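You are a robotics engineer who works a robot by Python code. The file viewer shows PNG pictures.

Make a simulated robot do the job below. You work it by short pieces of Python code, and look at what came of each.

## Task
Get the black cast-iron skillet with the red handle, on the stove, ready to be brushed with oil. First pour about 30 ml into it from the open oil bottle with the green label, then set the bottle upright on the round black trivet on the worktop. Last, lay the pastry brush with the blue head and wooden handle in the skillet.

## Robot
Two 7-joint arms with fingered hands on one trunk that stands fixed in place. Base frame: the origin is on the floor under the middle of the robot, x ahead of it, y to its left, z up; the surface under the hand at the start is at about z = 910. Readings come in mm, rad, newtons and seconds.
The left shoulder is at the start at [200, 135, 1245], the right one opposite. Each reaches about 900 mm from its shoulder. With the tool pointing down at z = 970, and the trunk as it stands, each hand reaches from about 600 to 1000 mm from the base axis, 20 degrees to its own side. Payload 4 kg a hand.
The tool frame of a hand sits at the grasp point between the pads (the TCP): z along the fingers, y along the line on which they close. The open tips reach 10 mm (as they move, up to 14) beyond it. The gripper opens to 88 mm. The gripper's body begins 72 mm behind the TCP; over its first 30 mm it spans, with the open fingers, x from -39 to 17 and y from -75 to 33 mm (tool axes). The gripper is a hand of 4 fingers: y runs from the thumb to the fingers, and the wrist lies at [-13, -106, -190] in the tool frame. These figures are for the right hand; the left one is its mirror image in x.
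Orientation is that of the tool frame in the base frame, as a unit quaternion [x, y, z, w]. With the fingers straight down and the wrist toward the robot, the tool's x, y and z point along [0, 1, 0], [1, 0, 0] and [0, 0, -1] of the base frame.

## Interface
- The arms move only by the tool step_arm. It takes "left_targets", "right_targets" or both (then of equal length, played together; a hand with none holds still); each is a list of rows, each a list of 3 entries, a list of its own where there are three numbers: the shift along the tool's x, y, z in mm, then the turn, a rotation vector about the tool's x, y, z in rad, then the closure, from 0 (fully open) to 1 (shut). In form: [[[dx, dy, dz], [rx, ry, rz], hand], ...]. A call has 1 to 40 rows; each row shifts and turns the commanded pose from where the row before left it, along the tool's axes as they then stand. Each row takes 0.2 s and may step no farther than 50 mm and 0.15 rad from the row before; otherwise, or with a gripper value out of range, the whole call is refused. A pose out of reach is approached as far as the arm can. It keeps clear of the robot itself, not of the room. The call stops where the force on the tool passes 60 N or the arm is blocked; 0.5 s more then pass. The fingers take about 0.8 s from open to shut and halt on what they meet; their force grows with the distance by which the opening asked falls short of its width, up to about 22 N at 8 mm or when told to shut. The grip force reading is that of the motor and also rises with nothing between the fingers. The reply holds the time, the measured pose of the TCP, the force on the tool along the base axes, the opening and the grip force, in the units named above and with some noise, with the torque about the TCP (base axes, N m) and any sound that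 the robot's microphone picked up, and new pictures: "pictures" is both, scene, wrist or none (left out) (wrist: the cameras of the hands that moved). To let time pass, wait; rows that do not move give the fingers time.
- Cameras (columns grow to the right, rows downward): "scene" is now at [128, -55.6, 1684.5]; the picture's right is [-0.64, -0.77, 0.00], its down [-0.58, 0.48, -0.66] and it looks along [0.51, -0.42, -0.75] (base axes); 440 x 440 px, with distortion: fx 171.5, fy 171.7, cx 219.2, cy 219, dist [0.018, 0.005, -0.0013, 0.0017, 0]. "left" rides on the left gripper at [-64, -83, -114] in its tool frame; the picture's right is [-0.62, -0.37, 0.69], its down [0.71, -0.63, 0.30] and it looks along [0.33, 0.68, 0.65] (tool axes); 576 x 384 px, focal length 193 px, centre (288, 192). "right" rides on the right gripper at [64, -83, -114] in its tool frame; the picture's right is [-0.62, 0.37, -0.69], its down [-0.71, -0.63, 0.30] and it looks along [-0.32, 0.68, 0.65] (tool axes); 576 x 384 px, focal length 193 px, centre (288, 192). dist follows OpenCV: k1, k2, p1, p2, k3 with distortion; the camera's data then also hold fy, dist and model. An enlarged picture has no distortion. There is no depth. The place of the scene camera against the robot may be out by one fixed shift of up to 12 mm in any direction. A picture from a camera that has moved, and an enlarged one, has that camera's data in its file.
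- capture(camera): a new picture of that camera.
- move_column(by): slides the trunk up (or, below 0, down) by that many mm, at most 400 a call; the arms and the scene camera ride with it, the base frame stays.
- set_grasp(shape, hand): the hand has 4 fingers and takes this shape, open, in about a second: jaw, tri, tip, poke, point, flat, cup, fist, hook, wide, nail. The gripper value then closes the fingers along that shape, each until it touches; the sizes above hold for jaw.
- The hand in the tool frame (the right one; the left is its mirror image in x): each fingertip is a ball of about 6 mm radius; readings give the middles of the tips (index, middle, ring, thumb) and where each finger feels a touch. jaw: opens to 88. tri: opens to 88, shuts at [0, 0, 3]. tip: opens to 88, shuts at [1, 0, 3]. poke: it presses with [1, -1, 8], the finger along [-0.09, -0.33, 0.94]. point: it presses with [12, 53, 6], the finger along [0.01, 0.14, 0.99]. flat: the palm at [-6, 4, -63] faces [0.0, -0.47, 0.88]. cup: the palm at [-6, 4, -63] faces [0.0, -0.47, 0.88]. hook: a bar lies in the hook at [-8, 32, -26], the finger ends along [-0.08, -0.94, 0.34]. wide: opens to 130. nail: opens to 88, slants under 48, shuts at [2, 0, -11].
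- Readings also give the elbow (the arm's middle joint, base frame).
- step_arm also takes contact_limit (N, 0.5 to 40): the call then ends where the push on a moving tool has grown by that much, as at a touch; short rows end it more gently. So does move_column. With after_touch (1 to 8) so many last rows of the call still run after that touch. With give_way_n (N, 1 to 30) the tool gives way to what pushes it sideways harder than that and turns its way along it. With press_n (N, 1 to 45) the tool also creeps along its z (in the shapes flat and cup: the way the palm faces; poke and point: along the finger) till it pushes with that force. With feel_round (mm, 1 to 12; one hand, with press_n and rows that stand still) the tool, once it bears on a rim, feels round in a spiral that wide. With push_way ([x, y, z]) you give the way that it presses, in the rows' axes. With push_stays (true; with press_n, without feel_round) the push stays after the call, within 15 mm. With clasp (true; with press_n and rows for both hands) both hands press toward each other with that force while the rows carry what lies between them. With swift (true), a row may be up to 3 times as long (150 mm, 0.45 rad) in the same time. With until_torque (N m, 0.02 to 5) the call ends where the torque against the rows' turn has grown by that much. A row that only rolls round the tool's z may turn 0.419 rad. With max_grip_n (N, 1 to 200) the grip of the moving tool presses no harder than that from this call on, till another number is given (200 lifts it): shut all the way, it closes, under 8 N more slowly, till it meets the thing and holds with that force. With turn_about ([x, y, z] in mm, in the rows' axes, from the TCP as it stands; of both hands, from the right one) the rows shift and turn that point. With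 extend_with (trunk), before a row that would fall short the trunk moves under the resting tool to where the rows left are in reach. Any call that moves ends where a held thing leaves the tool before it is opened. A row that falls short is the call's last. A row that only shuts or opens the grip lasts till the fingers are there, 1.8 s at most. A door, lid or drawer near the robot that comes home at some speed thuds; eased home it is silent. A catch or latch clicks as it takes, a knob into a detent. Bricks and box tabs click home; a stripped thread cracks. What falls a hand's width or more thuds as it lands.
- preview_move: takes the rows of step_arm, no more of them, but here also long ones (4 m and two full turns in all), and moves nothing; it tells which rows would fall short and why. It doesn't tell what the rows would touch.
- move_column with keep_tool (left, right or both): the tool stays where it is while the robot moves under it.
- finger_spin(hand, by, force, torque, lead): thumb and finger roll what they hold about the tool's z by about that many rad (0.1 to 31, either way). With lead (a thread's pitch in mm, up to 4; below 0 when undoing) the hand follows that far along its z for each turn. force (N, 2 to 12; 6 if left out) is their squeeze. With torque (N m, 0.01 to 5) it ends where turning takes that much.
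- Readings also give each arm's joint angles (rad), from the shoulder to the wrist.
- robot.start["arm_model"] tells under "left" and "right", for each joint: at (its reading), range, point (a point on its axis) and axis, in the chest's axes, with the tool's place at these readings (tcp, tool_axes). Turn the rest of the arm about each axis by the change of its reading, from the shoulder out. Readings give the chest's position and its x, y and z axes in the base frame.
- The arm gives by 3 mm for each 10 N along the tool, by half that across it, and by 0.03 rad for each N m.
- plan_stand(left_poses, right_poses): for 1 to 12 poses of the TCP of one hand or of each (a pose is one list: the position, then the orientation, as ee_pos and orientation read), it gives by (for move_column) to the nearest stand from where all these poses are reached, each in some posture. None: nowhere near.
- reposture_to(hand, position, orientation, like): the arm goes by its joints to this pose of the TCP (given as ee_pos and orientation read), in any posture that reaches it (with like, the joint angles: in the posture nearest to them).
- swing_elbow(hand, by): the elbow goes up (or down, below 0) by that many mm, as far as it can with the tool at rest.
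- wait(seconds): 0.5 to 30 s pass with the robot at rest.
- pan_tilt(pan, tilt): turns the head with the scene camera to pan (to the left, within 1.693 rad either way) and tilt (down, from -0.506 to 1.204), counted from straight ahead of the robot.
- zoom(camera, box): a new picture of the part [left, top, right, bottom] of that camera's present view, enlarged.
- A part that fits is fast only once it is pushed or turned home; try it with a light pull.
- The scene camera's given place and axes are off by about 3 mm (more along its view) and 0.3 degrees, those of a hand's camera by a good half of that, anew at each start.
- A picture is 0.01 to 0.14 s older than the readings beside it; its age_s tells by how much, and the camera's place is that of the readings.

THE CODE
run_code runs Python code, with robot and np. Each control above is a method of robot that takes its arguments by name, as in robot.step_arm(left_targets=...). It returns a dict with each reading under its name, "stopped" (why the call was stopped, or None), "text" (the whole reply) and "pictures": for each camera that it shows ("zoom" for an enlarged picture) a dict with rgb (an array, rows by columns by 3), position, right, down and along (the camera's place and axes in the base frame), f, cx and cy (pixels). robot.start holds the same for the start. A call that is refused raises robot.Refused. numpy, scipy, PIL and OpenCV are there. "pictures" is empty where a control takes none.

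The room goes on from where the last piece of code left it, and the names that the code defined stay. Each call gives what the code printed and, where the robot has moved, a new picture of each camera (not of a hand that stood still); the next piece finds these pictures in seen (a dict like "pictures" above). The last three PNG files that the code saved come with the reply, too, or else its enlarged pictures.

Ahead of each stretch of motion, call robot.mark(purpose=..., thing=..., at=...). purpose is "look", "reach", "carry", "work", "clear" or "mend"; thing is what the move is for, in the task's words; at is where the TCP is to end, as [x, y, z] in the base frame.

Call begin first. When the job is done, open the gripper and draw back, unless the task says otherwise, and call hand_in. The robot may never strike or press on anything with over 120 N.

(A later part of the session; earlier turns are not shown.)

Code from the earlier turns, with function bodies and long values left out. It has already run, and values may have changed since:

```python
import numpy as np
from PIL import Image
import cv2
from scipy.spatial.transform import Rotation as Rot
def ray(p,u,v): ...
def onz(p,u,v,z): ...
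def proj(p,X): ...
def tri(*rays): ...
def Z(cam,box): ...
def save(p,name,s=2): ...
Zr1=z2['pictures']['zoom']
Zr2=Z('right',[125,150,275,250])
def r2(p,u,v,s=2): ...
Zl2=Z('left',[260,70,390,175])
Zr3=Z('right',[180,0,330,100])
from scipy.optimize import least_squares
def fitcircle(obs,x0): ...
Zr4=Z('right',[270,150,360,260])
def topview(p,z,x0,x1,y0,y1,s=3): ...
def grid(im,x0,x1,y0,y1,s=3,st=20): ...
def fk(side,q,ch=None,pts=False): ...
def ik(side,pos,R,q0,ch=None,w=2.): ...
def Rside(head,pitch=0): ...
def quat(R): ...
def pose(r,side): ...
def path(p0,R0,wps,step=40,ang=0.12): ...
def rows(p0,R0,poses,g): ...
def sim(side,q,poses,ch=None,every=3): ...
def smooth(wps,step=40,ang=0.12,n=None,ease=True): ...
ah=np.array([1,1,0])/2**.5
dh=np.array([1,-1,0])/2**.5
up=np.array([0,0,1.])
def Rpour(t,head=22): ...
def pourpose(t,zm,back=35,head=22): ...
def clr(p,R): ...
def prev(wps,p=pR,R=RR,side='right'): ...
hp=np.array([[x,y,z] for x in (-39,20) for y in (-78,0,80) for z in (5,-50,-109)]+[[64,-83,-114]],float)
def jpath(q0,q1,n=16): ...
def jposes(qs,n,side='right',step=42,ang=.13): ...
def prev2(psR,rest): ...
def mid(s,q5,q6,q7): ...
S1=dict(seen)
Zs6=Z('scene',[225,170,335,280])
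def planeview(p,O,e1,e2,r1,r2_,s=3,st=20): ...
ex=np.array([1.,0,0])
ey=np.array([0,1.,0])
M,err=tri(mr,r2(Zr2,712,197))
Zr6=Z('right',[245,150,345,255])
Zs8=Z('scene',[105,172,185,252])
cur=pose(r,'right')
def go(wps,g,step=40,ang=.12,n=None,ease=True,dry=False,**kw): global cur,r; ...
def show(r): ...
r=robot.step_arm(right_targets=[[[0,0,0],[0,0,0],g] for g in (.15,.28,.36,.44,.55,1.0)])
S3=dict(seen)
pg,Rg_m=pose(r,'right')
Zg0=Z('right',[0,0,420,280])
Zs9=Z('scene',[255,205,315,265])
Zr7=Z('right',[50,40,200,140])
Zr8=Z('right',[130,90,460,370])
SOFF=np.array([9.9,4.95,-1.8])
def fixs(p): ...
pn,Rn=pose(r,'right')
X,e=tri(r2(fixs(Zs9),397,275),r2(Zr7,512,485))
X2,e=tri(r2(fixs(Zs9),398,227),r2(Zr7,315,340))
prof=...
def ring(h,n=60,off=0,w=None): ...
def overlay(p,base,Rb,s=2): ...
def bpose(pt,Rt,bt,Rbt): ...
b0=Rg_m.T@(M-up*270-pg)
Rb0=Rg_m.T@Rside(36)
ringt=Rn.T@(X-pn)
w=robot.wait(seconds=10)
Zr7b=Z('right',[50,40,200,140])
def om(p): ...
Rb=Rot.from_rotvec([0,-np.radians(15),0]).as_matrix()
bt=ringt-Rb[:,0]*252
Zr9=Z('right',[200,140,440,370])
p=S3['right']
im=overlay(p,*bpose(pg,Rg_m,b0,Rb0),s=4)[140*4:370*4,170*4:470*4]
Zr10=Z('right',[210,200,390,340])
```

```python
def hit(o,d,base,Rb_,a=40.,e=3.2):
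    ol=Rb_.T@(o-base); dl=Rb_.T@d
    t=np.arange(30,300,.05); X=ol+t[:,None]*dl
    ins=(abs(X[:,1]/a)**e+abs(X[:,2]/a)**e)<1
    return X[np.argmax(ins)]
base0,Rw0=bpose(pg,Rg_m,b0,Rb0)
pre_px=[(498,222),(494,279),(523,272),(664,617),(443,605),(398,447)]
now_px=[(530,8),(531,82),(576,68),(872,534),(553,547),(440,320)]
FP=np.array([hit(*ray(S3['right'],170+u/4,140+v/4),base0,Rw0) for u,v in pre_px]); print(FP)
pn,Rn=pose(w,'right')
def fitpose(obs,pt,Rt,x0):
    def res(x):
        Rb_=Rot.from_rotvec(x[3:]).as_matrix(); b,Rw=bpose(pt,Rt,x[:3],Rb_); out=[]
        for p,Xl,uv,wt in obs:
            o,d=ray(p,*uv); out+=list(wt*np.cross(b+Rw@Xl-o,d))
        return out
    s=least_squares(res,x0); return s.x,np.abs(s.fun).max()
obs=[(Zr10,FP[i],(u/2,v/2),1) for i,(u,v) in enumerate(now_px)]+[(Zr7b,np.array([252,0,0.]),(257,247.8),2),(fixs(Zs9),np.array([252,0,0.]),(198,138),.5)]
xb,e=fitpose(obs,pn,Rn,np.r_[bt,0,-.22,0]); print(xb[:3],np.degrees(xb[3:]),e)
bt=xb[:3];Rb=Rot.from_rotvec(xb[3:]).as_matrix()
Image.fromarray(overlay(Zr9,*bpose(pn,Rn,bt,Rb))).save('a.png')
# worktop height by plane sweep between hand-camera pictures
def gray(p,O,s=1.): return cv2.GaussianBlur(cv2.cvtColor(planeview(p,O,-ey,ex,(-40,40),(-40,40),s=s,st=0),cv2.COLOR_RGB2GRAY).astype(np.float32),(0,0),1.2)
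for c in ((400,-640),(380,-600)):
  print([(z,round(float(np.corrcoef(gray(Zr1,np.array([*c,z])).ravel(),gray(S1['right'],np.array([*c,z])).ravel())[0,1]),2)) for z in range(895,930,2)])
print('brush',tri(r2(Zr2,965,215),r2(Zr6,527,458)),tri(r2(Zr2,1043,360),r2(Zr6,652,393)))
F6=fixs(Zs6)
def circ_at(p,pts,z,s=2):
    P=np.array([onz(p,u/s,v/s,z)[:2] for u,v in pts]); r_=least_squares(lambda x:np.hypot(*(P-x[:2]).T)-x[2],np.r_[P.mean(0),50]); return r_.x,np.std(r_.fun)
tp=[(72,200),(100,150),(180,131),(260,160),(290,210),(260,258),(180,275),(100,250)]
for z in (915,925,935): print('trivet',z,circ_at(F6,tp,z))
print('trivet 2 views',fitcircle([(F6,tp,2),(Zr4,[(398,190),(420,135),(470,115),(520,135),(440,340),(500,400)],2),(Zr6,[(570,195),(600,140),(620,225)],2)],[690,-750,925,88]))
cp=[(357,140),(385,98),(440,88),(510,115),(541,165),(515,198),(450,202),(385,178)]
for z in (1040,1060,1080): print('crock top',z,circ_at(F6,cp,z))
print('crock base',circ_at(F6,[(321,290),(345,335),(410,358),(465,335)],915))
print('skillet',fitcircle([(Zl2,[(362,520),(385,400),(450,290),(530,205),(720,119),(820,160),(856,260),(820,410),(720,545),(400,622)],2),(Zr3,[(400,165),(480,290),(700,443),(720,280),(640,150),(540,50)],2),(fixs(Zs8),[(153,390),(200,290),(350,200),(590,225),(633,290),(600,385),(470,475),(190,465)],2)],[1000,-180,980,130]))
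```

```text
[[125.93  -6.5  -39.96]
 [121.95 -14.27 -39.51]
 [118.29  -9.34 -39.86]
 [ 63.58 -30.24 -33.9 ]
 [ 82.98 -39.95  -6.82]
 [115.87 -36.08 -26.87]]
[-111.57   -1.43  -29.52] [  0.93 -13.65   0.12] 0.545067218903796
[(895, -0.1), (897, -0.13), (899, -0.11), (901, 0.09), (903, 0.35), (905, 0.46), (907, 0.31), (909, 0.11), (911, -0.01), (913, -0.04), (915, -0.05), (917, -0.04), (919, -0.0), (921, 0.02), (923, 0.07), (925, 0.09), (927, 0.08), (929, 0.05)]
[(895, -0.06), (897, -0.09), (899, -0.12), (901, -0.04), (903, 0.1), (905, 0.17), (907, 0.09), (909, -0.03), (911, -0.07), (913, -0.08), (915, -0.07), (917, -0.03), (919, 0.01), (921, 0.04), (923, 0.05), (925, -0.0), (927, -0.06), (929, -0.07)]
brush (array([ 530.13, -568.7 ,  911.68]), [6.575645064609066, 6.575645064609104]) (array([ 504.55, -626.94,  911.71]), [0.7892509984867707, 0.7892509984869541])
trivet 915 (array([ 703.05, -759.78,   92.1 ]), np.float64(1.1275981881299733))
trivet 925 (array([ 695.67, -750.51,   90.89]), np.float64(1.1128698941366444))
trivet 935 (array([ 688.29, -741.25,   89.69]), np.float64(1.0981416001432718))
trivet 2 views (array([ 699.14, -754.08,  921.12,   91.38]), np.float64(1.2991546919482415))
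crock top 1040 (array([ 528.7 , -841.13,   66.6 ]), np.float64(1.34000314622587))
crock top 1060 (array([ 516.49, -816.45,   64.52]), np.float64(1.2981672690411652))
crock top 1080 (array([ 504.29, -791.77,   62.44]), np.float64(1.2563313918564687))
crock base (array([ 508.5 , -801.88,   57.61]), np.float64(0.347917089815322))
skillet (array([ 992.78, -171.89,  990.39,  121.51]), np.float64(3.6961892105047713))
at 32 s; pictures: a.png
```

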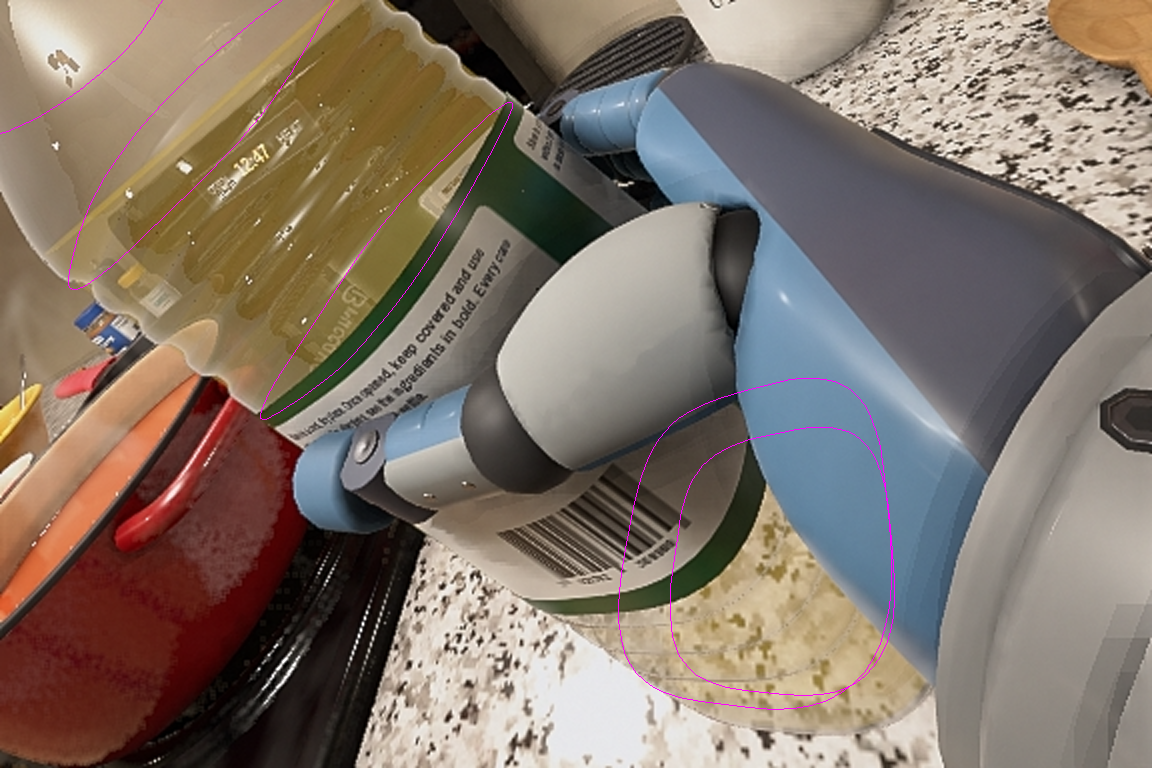

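```python
prof=np.array([[-7,33,3.2],[-3,38,3.2],[3,40,3.2],[176,40,3.2],[190,38,2.9],[210,29.5,2.4],[230,20.3,2.1],[245,15,2],[270,15,2]])
gh,gy,gz=np.meshgrid(np.arange(-5,270,1.)+.5,np.arange(-40,40,1.)+.5,np.arange(-40,40,1.)+.5,indexing='ij')
aa=np.interp(gh,prof[:,0],prof[:,1])-1.5; ee=np.interp(gh,prof[:,0],prof[:,2])
ins=(abs(gy/aa)**ee+abs(gz/aa)**ee)<1; VP=np.stack([gh[ins],gy[ins],gz[ins]],1); print('capacity',len(VP)/1e3,'V0',(VP[:,0]<179).sum()/1e3)
V0=(VP[:,0]<179).sum()/1e3
def cap(Rw):
    u=Rw.T@up; lip=270*u[0]-13.5*np.hypot(u[1],u[2]); return (VP@u<lip).sum()/1e3
HEAD=22
for t in range(68,84): print(t,round(V0-cap(Rpour(t,HEAD)),1),end=' | ')
SK=np.array([993,-172,0.]); POT=np.array([549,-246.])
def toolfrom(Rw,Xl,Xw):
    Rt=Rw@Rb.T; return (Xw-Rt@(bt+Rb@Xl),Rt)
MO=np.array([270,0,0.])
def pourpose(t,zm,back=30): return toolfrom(Rpour(t,HEAD),MO,SK-ah*back+up*zm)
BP=np.vstack([ring(h,24) for h in (-5,3,40,80,120,160,180,200,220,245,270)])
def dist(W):
    a=W@ah;d=W@dh;z=W[:,2]; o={}
    def cyl(c,rad,top): return np.hypot(np.maximum(np.hypot(W[:,0]-c[0],W[:,1]-c[1])-rad,0),np.maximum(z-top,0))
    o['pot']=np.minimum(cyl(POT,127,1060),np.minimum(cyl(POT+ah[:2]*125,50,1048),cyl(POT-ah[:2]*125,50,1048)))
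    o['skil']=np.minimum(cyl(SK,128,992),cyl(SK[:2]-ah[:2]*125,42,992))
    o['sauce']=cyl([870,19],85,1006); o['crock']=cyl([514,-812],65,1066)
    o['panel']=np.sqrt(np.maximum(1015-d,0)**2+np.maximum(z-1140,0)**2+np.maximum(38-a,0)**2)
    o['stove']=np.minimum(np.hypot(np.maximum(z-925,0),np.maximum(38-a,0)),cyl(ah[:2]*212+dh[:2]*825,85,945))
    o['wall']=1125-d
    return o
def clearance(ps,bottle=True):
    best={}
    for p,R in ps:
        sets=[('hand',p+hp@R.T,0),('wrist',(p+R@np.array([-13,-106,-190.]))[None],62),('wr2',(p+R@np.array([-13,-64,-134.]))[None],45)]
        if bottle: b,Rw=bpose(p,R,bt,Rb); sets.append(('bottle',b+BP@Rw.T,0))
        for n,W,rad in sets:
            for k,v in dist(W).items(): best[n+'/'+k]=min(best.get(n+'/'+k,1e9),v.min()-rad)
    print({k:round(v) for k,v in best.items() if v<70})
print()
cur=(cur[0],cur[1])
wps=[(np.array([345,-482,1160.]),Rside(35)),(np.array([520,-468,1190.]),Rside(30)),(np.array([720,-400,1172.]),Rside(24,4)),pourpose(42,1232),pourpose(60,1148),pourpose(69,1108)]
ps=go(wps,1,step=28,ang=.06,dry=True); clearance(ps)
for p,R in ps[::2]:
    b,Rw=bpose(p,R,bt,Rb); print(p.round(),round(np.degrees(np.arccos(Rw[2,0]))),(b+Rw@MO).round())
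for t,z in ((69,1108),(74,1088),(77,1080),(80,1075)): print(t,z,pourpose(t,z)[0]); clearance([pourpose(t,z)])
q_=sim('right',np.array(r['right_joint angles']),ps,every=5)
print(proj(S1['left'],[SK-ah*30+up*1085,SK+up*950]))
```

```text
capacity 1153.772 V0 964.78
68 -117.7 | 69 -108.2 | 70 -97.5 | 71 -85.5 | 72 -72.1 | 73 -56.8 | 74 -39.5 | 75 -19.6 | 76 3.3 | 77 29.9 | 78 61.2 | 79 98.0 | 80 139.9 | 81 185.4 | 82 233.4 | 83 283.1 | 
37 every row is in reach
right fingertips at the last pose, as now bent (base frame): [[899.0, -327.0, 1068.0], [892.0, -336.0, 1059.0], [882.0, -345.0, 1054.0], [850.0, -268.0, 1035.0]]
{'hand/pot': 67, 'hand/skil': 41, 'wrist/pot': 24, 'wr2/pot': 45, 'bottle/pot': 45, 'bottle/skil': 15, 'bottle/stove': 30}
[ 274. -478. 1093.] 14 [ 301. -456. 1244.]
[ 300. -480. 1123.] 14 [ 327. -459. 1274.]
[ 342. -482. 1158.] 14 [ 369. -461. 1309.]
[ 391. -481. 1179.] 14 [ 419. -460. 1330.]
[ 447. -477. 1188.] 14 [ 474. -457. 1339.]
[ 503. -470. 1190.] 14 [ 532. -452. 1341.]
[ 557. -462. 1189.] 14 [ 587. -445. 1340.]
[ 609. -449. 1186.] 14 [ 641. -435. 1336.]
[ 659. -431. 1180.] 15 [ 695. -416. 1330.]
[ 712. -405. 1173.] 17 [ 752. -386. 1322.]
[ 768. -369. 1164.] 21 [ 813. -341. 1309.]
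[ 822. -330. 1152.] 26 [ 874. -289. 1292.]
[ 867. -294. 1138.] 33 [ 927. -238. 1269.]
[ 896. -271. 1122.] 40 [ 964. -201. 1242.]
[ 903. -266. 1104.] 47 [ 979. -186. 1212.]
[ 893. -276. 1086.] 53 [ 978. -187. 1180.]
[ 879. -289. 1069.] 60 [ 972. -193. 1148.]
[ 873. -295. 1056.] 66 [ 971. -194. 1120.]
[ 872. -296. 1051.] 69 [ 972. -193. 1108.]
69 1108 [ 871.71 -296.48 1051.12]
{'hand/pot': 67, 'hand/skil': 47, 'wrist/pot': 24, 'wr2/pot': 45, 'bottle/skil': 22, 'bottle/stove': 30}
74 1088 [ 868.59 -299.59 1043.86]
{'hand/pot': 66, 'hand/skil': 41, 'hand/stove': 66, 'wrist/pot': 25, 'wr2/pot': 45, 'bottle/skil': 13, 'bottle/stove': 29}
77 1080 [ 867.1  -301.08 1043.68]
{'hand/pot': 67, 'hand/skil': 41, 'hand/stove': 67, 'wrist/pot': 29, 'wr2/pot': 48, 'bottle/skil': 12, 'bottle/stove': 33}
80 1075 [ 865.9  -302.28 1046.6 ]
{'hand/skil': 43, 'wrist/pot': 37, 'wr2/pot': 53, 'bottle/skil': 15, 'bottle/stove': 41}
0 [ 274. -478. 1093.] [ 1.86  1.04 -0.08  2.01 -1.88 -1.67  1.63] err 0.0 0.0 elb [ 101. -450. 1395.] wr [  58. -503. 1081.]
5 [ 365. -482. 1170.] [ 1.72  0.81  0.02  2.18 -1.67 -1.57  1.72] err 0.0 0.0 elb [ 157. -417. 1468.] wr [ 149. -502. 1158.]
10 [ 503. -470. 1190.] [ 1.49  0.74  0.19  2.26 -1.25 -1.4   1.66] err 0.0 0.0 elb [ 228. -404. 1486.] wr [ 286. -476. 1178.]
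15 [ 634. -441. 1183.] [ 1.23  0.79  0.34  2.21 -0.8  -1.25  1.54] err 0.0 0.0 elb [ 305. -394. 1476.] wr [ 417. -429. 1176.]
20 [ 768. -369. 1164.] [ 0.88  0.86  0.41  2.05 -0.35 -1.14  1.26] err 0.0 0.0 elb [ 400. -353. 1454.] wr [ 551. -347. 1170.]
25 [ 884. -281. 1130.] [ 0.51  0.97  0.35  1.75  0.02 -0.98  0.88] err 0.0 0.0 elb [ 483. -277. 1420.] wr [ 670. -254. 1160.]
30 [ 893. -276. 1086.] [ 0.38  0.99  0.23  1.69  0.16 -0.86  0.62] err 0.0 0.0 elb [ 501. -245. 1412.] wr [ 688. -240. 1150.]
35 [ 872. -296. 1053.] [ 0.3   0.98  0.11  1.7   0.26 -0.77  0.43] err 0.0 0.0 elb [ 506. -227. 1415.] wr [ 682. -245. 1146.]
36 [ 872. -296. 1051.] [ 0.3   0.98  0.1   1.7   0.27 -0.76  0.42] err 0.0 0.0 elb [ 507. -225. 1414.] wr [ 682. -245. 1145.]
[[339.22  54.88]
 [354.47  99.78]]
at 32 s; pictures: scene
```

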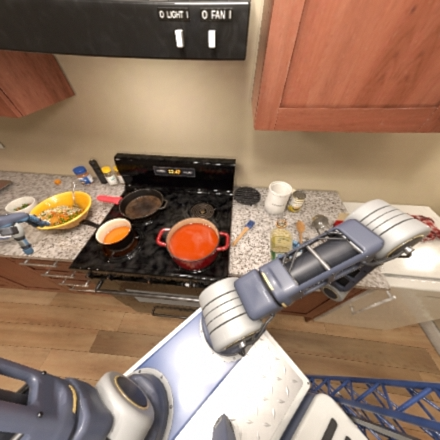

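```python
wps=[(np.array([345,-482,1160.]),Rside(35)),(np.array([520,-468,1190.]),Rside(30)),(np.array([720,-400,1176.]),Rside(24,4)),pourpose(40,1245,back=42),pourpose(58,1167)]
ps=smooth([cur]+wps,30,.065); clearance(ps); print(len(ps))
robot.mark(purpose='carry',thing='open oil bottle with the green label',at=[float(v) for v in wps[-1][0]])
ps=go(wps,1,step=30,ang=.065,pictures='both')
Za1=Z('right',[30,20,330,220]); save(Za1,'a.png')
Za2=Z('left',[290,0,470,140]); save(Za2,'b.png')
Za3=Z('scene',[110,160,210,260]); save(Za3,'c.png')
```

```text
{'hand/skil': 49, 'wrist/pot': 36, 'wr2/pot': 58, 'bottle/pot': 45, 'bottle/skil': 21, 'bottle/stove': 60}
32
clock: 38.9
right_ee_pos: [881.5, -289.6, 1084.8]
right_orientation: [0.846, 0.313, 0.43, 0.044]
right_ft_force: [-0.1, -0.6, -8.6]
right_wrist_torque: [0.09, -0.11, -0.01]
right_grip_width: 69.7
right_grasp_force: 21.8
right_shape: wide
right_fingertips: [[4.4, 41.0, 3.4], [-9.8, 41.4, 4.1], [-23.9, 41.6, 1.1], [-0.3, -43.7, 2.0]]
right_touch: [[5.3, 38.1, -20.1], [-9.4, 38.1, 3.8], [-23.3, 36.9, 0.2], [-0.5, -38.3, -2.3]]
right_joint angles: [0.382, 0.955, 0.204, 1.726, 0.175, -0.827, 0.569]
right_elbow: [493.0, -246.7, 1425.6]
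right joints allow a turn about the tool's z of: [5.585, -6.109]
chest position: [202.0, 0.5, 1245.5]
at 39 s; pictures: scene, right, a.png, b.png, c.png
```

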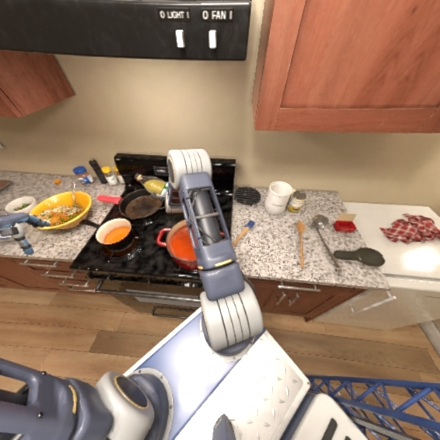

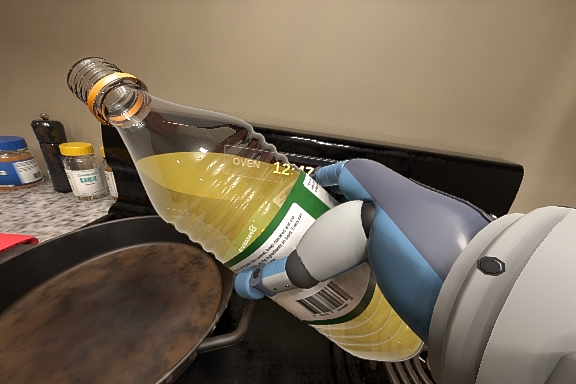

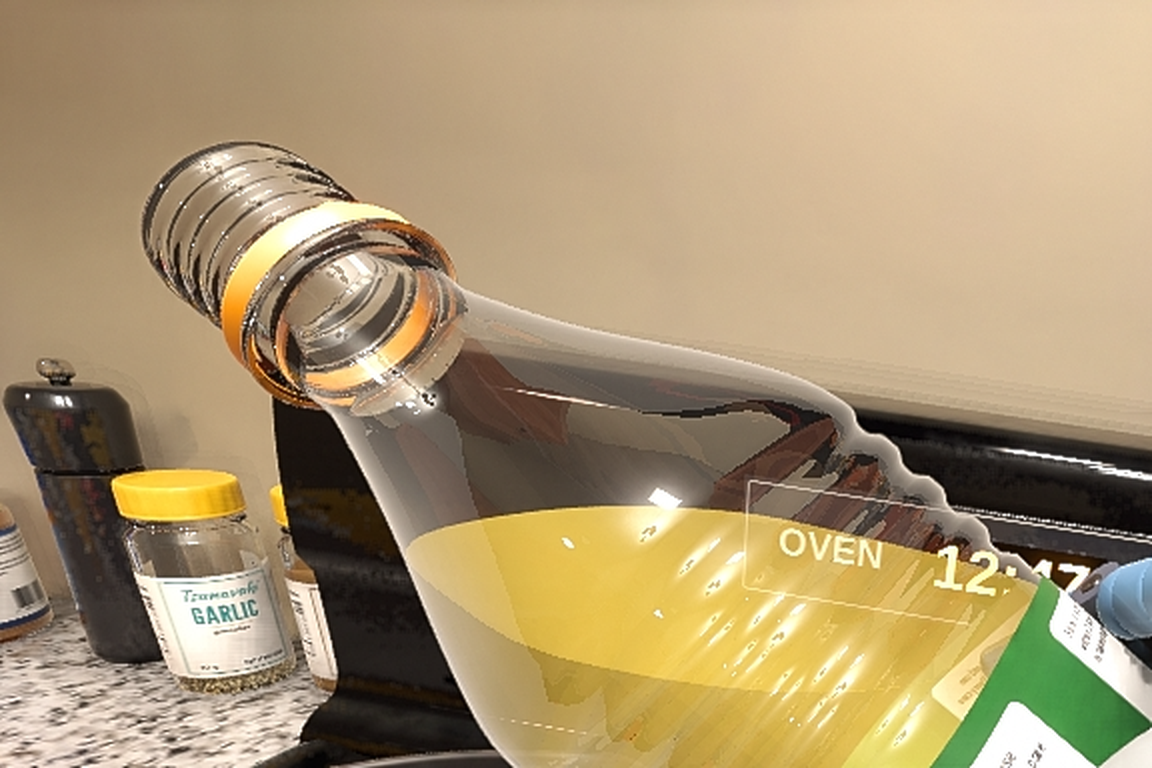

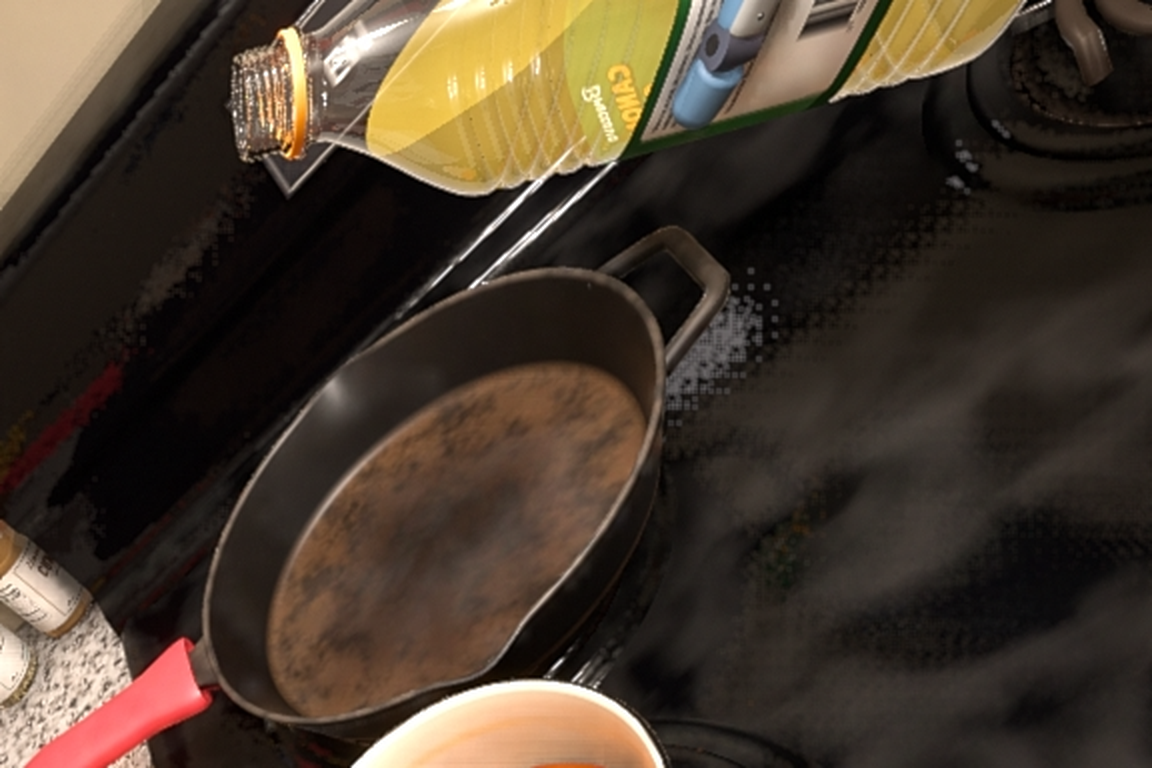

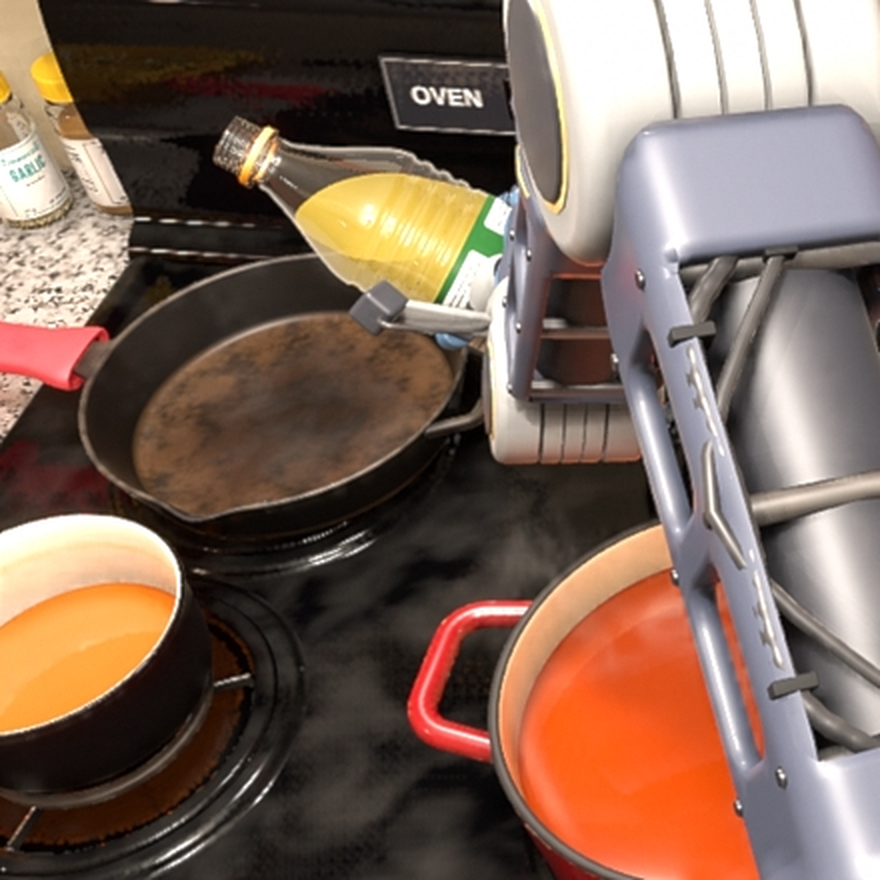

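```python
def g8(p): return cv2.cvtColor(p['rgb'],cv2.COLOR_RGB2GRAY).astype(np.float32)
def hpf(p):
    g=np.log(g8(p)+8); return cv2.GaussianBlur(g,(0,0),.8)-cv2.GaussianBlur(g,(0,0),5)
def match(pa,pb,uv,h=16,s=28):
    A=hpf(pa);Bm=hpf(pb);u,v=int(round(uv[0])),int(round(uv[1]))
    A=cv2.copyMakeBorder(A,60,60,60,60,cv2.BORDER_CONSTANT);Bm=cv2.copyMakeBorder(Bm,60,60,60,60,cv2.BORDER_CONSTANT);u+=60;v+=60
    m=cv2.matchTemplate(Bm[v-h-s:v+h+s+1,u-h-s:u+h+s+1],A[v-h:v+h+1,u-h:u+h+1],cv2.TM_CCOEFF_NORMED)
    j,i=np.unravel_index(m.argmax(),m.shape); d=np.array([i-s,j-s],float)
    if 0<i<2*s and 0<j<2*s:
        d[0]+=.5*(m[j,i-1]-m[j,i+1])/(m[j,i-1]-2*m[j,i]+m[j,i+1]); d[1]+=.5*(m[j-1,i]-m[j+1,i])/(m[j-1,i]-2*m[j,i]+m[j+1,i])
    return np.array(uv)+d,m.max()
def om2(p):
    a=p['rgb'].astype(int); m=((a[...,0]>140)&(a[...,0]-a[...,2]>90)&(a[...,1]<a[...,0]*.85)).astype(np.float32); return m
def inhand(rr,ringpx=None,verbose=True):
    global bt,Rb,xb
    pt,Rt=pose(rr,'right'); Zl=Z('right',[210,200,390,340]); obs=[]
    for i,(u,v) in enumerate(now_px):
        uv,c=match(Zr10,Zl,(u/2,v/2))
        if verbose: print(i,(uv-np.array([u/2,v/2])).round(1),round(float(c),2),end='; ')
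        if c>.55: obs.append((Zl,FP[i],uv,1))
    return obs,Zl
obs,Zl=inhand(r)
Zn=Z('right',[50,40,200,140]); save(Zn,'a.png')
pt,Rt=pose(r,'right')
X,e=tri(r2(Za1,343,305),r2(Za2,292,93),r2(fixs(Za3),259,156)); print('\nring',X,e,Rt.T@(X-pt),'was',bt+Rb@[252,0,0])
xb,e=fitpose(obs+[(Za1,np.array([252,0,0.]),(343/2,305/2),2),(Za2,np.array([252,0,0.]),(292/2,93/2),.3)],pt,Rt,xb); print(xb[:3],np.degrees(xb[3:]),e)
bt=xb[:3];Rb=Rot.from_rotvec(xb[3:]).as_matrix()
def level(b,Rw,V): return b[2]+np.partition(VP@(Rw.T@up),int(V*1e3))[int(V*1e3)]
HH=np.arange(-4,271,1.); RINGS=np.array([ring(h,180,off=1.5) for h in HH])
def contour(b,Rw,zl):
    W=b+RINGS@Rw.T; s=W[...,2]-zl; out=[]
    for A,Bm,sa,sb in ((W[:-1],W[1:],s[:-1],s[1:]),(W[:,:-1],W[:,1:],s[:,:-1],s[:,1:])):
        k=sa*sb<0; f=(sa[k]/(sa[k]-sb[k]))[:,None]; out.append(A[k]*(1-f)+Bm[k]*f)
    return np.vstack(out)
def ovl(p,b,Rw,Vs,s=2):
    im=cv2.resize(p['rgb'],None,fx=s,fy=s,interpolation=cv2.INTER_CUBIC)
    for h,w_ in ((252,18.5),(270,None)): cv2.polylines(im,[(proj(p,b+ring(h,w=w_)@Rw.T)*s).astype(np.int32)],True,(255,0,255),1)
    for V,c in zip(Vs,((255,0,0),(0,0,255),(0,200,0))):
        for u,v in proj(p,contour(b,Rw,level(b,Rw,V)))[::2]*s: cv2.circle(im,(int(u),int(v)),1,c,-1)
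    return im
b,Rw=bpose(pt,Rt,bt,Rb); print('tilt',np.degrees(np.arccos(Rw[2,0])),'mouth',b+Rw@MO)
Image.fromarray(ovl(Za1,b,Rw,[V0,V0-30])).save('b.png');Image.fromarray(ovl(Za2,b,Rw,[V0,V0-30])).save('c.png')
```

```text
0 [5.7 3.3] 0.95; 1 [5.6 3.9] 0.91; 2 [5.2 3.9] 0.97; 3 [-2.9  4.8] 0.97; 4 [-2.2  2.7] 0.94; 5 [2.9 2. ] 0.75; 
ring [ 958.39 -206.31 1163.64] [1.1279145671069921, 2.150442247492994, 2.8311658460205766] [135.81  -1.79  24.84] was [133.32  -1.4   29.96]
[-111.1    -2.35  -25.41] [  1.34 -11.78   0.6 ] 0.5460434307511576
tilt 55.97094392278204 mouth [ 970.42 -196.76 1173.28]
at 39 s; pictures: a.png, b.png, c.png
```

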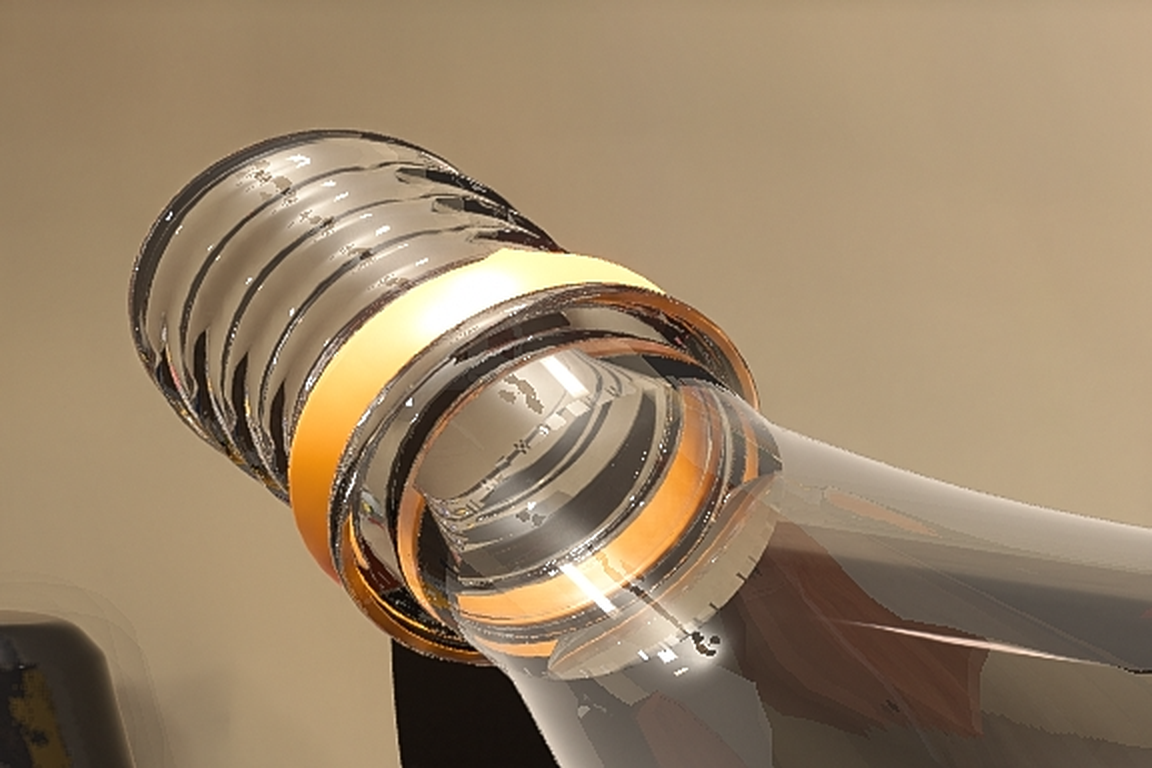

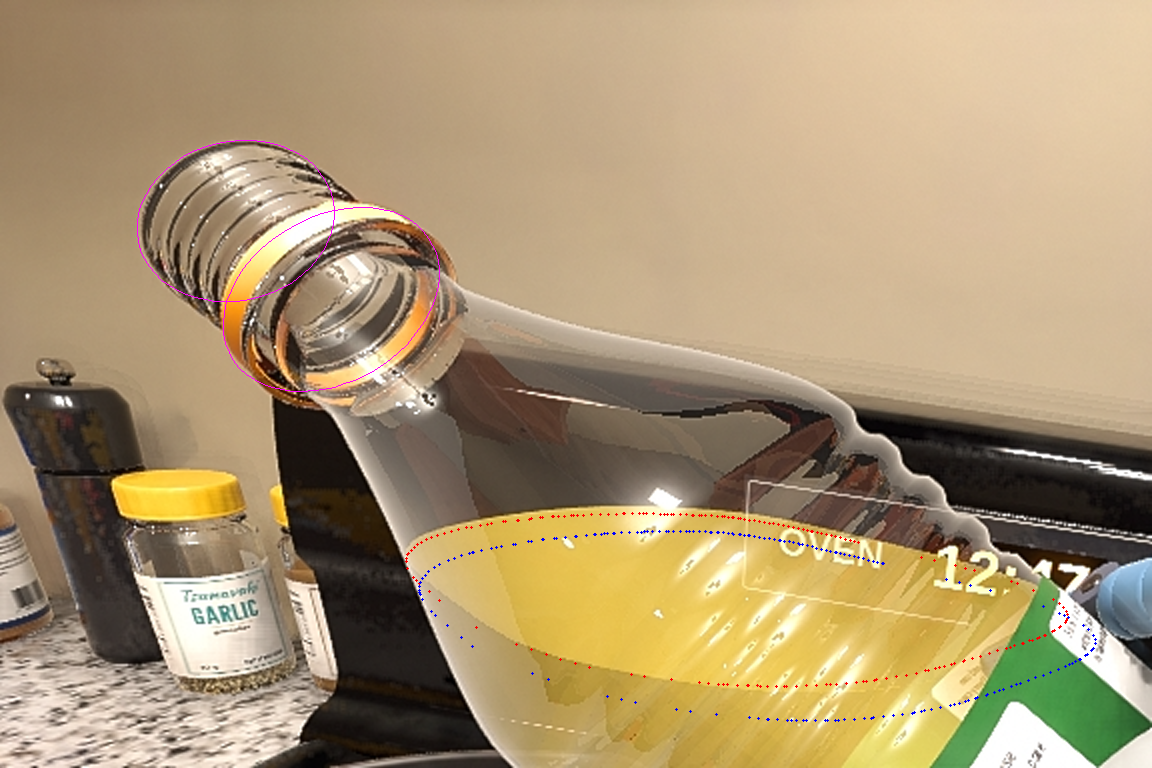

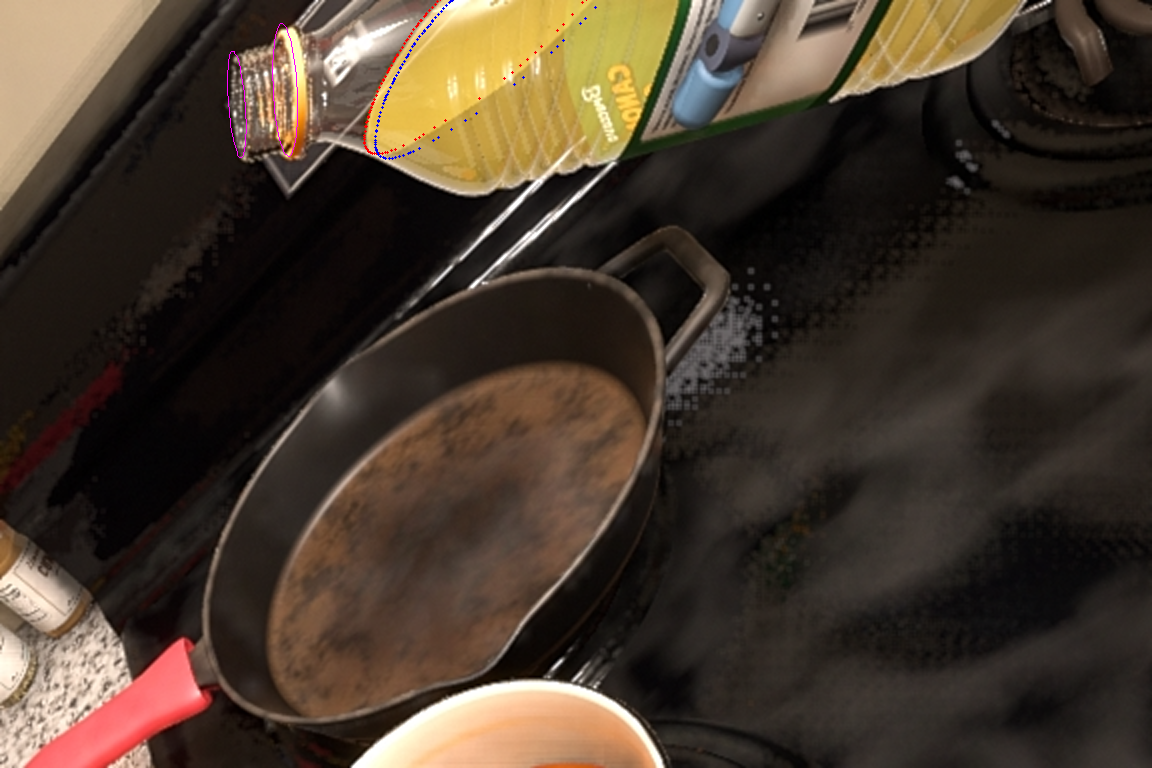

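```python
wps=[pourpose(65,1130),pourpose(72,1101)]
ps=smooth([cur]+wps,30,.026); clearance(ps); print(len(ps))
robot.mark(purpose='work',thing='open oil bottle with the green label',at=[float(v) for v in wps[-1][0]])
ps=go(wps,1,step=30,ang=.026)
def state(rr,Vs=None,name='a.png'):
    global xb,bt,Rb
    obs,Zl=inhand(rr,verbose=False); Zn2=Z('right',[50,40,200,140])
    ds=[]
    for uv in ((135,150),(250,170),(355,170),(180,290)):
        u2,c=match(Zn,Zn2,uv,h=30); ds.append(np.r_[u2-uv,c])
    ds=np.array(ds); d=np.median(ds[:,:2],0)
    pt,Rt=pose(rr,'right')
    # express the picture in the same tool pose as the reading
    def same(p):
        q=dict(p); q['position']=pt+Rt@CAMt; q['right'],q['down'],q['along']=(Rt@CAMR).T; return q
    obs=[(same(p),a,b_,c) for p,a,b_,c in obs]
    xb,e=fitpose(obs+[(same(Zn2),np.array([252,0,0.]),ring0+d,2)],pt,Rt,xb); bt=xb[:3];Rb=Rot.from_rotvec(xb[3:]).as_matrix()
    b,Rw=bpose(pt,Rt,bt,Rb); tilt=np.degrees(np.arccos(Rw[2,0]))
    print('ring shift',d.round(1),'inhand',xb[:3],np.degrees(xb[3:]),'res',round(e,2),'tilt',round(tilt,2),'mouth',b+Rw@MO,'over lip',round(V0-cap(Rw),1))
    Zv=same(Z('right',[30,40,360,260]))
    if Vs: Image.fromarray(ovl(Zv,b,Rw,Vs)).save(name)
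    return Zv,b,Rw
CAMt=Rt.T@(Zn['position']-pt); CAMR=Rt.T@np.stack([Zn['right'],Zn['down'],Zn['along']],1); print(CAMt)
ring0=proj(Zn,b+Rw@np.array([252,0,0.]))[0]
_=state(r)
w=robot.wait(seconds=15); print(w['right_mean force']); W0=[w['right_mean force'][2]]
st0=state(w,[V0,V0-30])
Za2=Z('left',[290,0,470,140]); save(Za2,'b.png')
```

```text
{'hand/pot': 68, 'hand/skil': 46, 'wrist/pot': 30, 'wr2/pot': 49, 'bottle/skil': 21, 'bottle/stove': 35}
14
clock: 42.1
right_ee_pos: [869.4, -301.1, 1052.1]
right_orientation: [0.876, 0.354, 0.313, 0.098]
right_ft_force: [0.6, 0.4, -10.2]
right_wrist_torque: [0.09, -0.14, 0.03]
right_grip_width: 70.5
right_grasp_force: 22.2
right_shape: wide
right_fingertips: [[5.4, 39.8, 3.7], [-8.9, 40.8, 4.0], [-23.2, 42.1, 1.1], [0.6, -41.8, 1.9]]
right_touch: [[6.0, 37.5, -20.5], [-9.6, 37.1, 2.6], [-23.3, 37.0, 0.3], [-0.4, -39.4, -1.7]]
right_joint angles: [0.262, 0.96, 0.061, 1.707, 0.34, -0.728, 0.328]
right_elbow: [506.6, -218.6, 1420.2]
right joints allow a turn about the tool's z of: [5.411, -6.109]
chest position: [202.0, 0.5, 1245.5]
[  65.03  -83.59 -114.45]
ring shift [-12.9  -7.1] inhand [-111.11   -0.86  -23.14] [  1.53 -10.88  -0.13] res 0.46 tilt 71.32 mouth [ 970.65 -193.19 1103.19] over lip -81.4
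[-0.04, -0.02, -8.73]
ring shift [-13.4  -7.6] inhand [-111.09   -0.8   -23.1 ] [  1.5  -10.85  -0.16] res 0.45 tilt 71.3 mouth [ 970.58 -193.12 1103.27] over lip -81.6
at 57 s; pictures: scene, right, a.png, b.png
```

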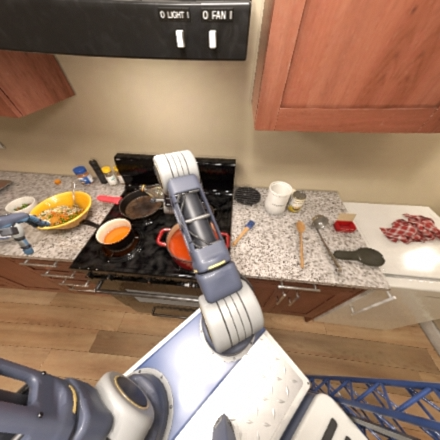

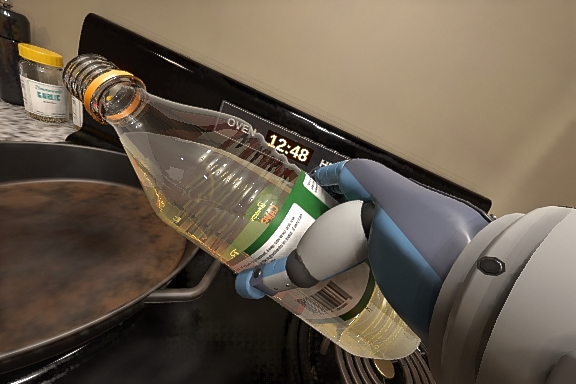

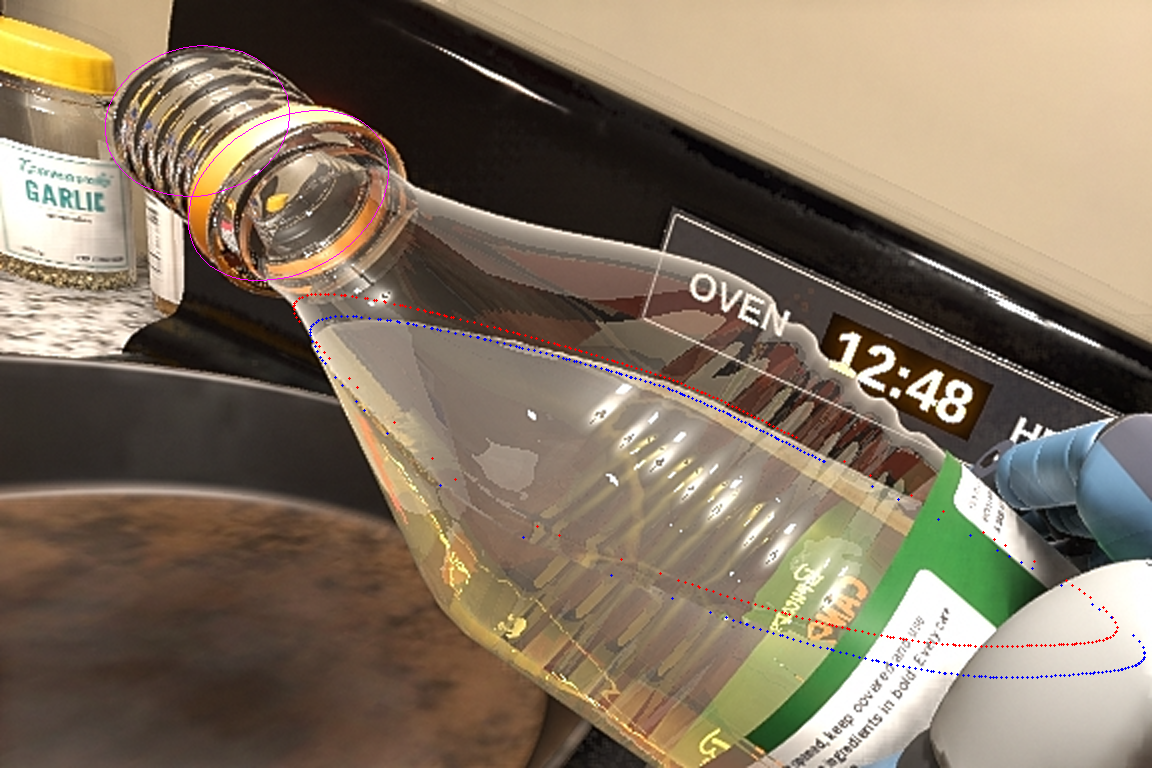

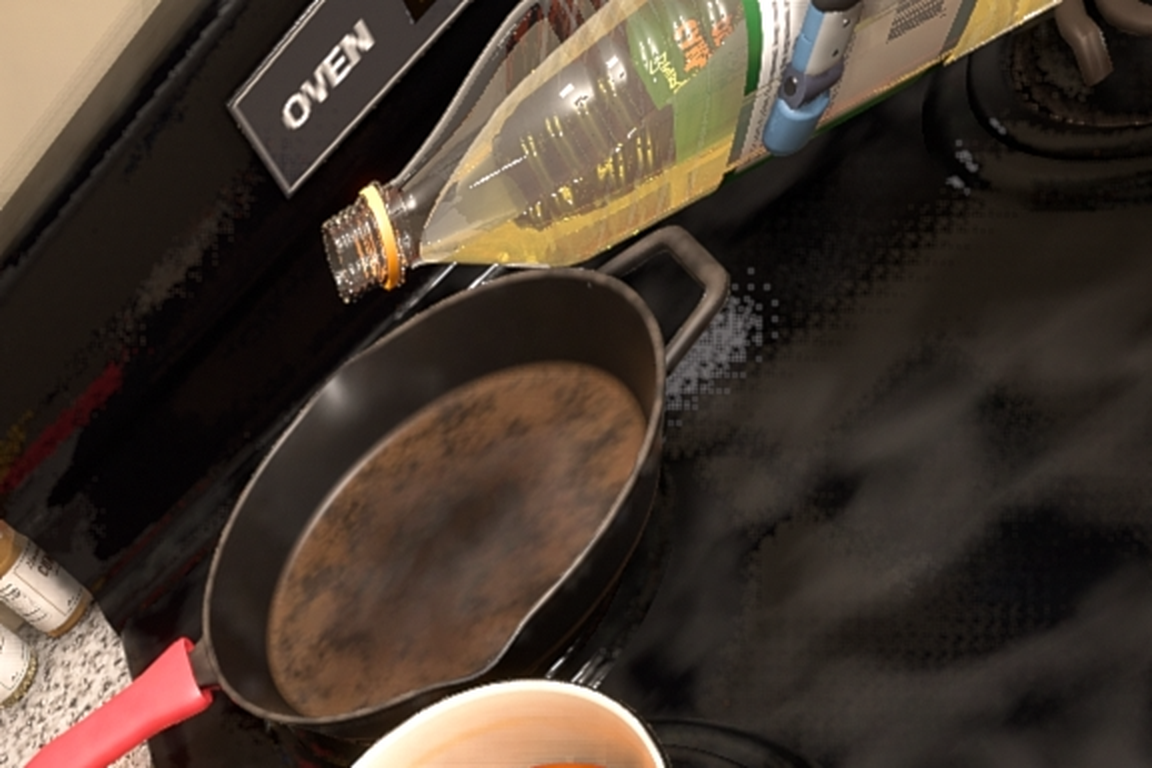

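```python
AX=np.cross(up,ah)
def tiltby(deg,n,dz=0,hold=0):
    global cur,r
    p0,R0=cur; m=p0+R0@(bt+Rb@MO); ps=[]
    w_=np.sin(np.pi*(np.arange(n)+.5)/n)**.7; f=np.cumsum(w_)/w_.sum()
    for s in f:
        Q=Rot.from_rotvec(AX*np.radians(deg*s)).as_matrix(); ps.append((m+Q@(p0-m)+up*dz*s,Q@R0))
    ps+=[ps[-1]]*hold
    r=robot.step_arm(right_targets=rows(*cur,ps,1.0)); cur=ps[-1]
    print('t',r['clock'],r['stopped'],r.get('right_mean force'))
    return r
tiltby(3.8,8,dz=-13,hold=3)
st1=state(r,[V0,V0-30])
Za2=Z('left',[315,25,425,125]); save(Za2,'b.png')
Zc=Z('right',[0,50,210,260]); save(Zc,'c.png')
```

```text
t 59.6 None [-0.3, 0.07, -8.64]
ring shift [-13.4  -8.7] inhand [-110.99   -0.88  -23.16] [  1.41 -10.84  -0.12] res 0.43 tilt 75.12 mouth [ 970.08 -192.58 1089.7 ] over lip -17.0
at 60 s; pictures: scene, right, a.png, b.png, c.png
```

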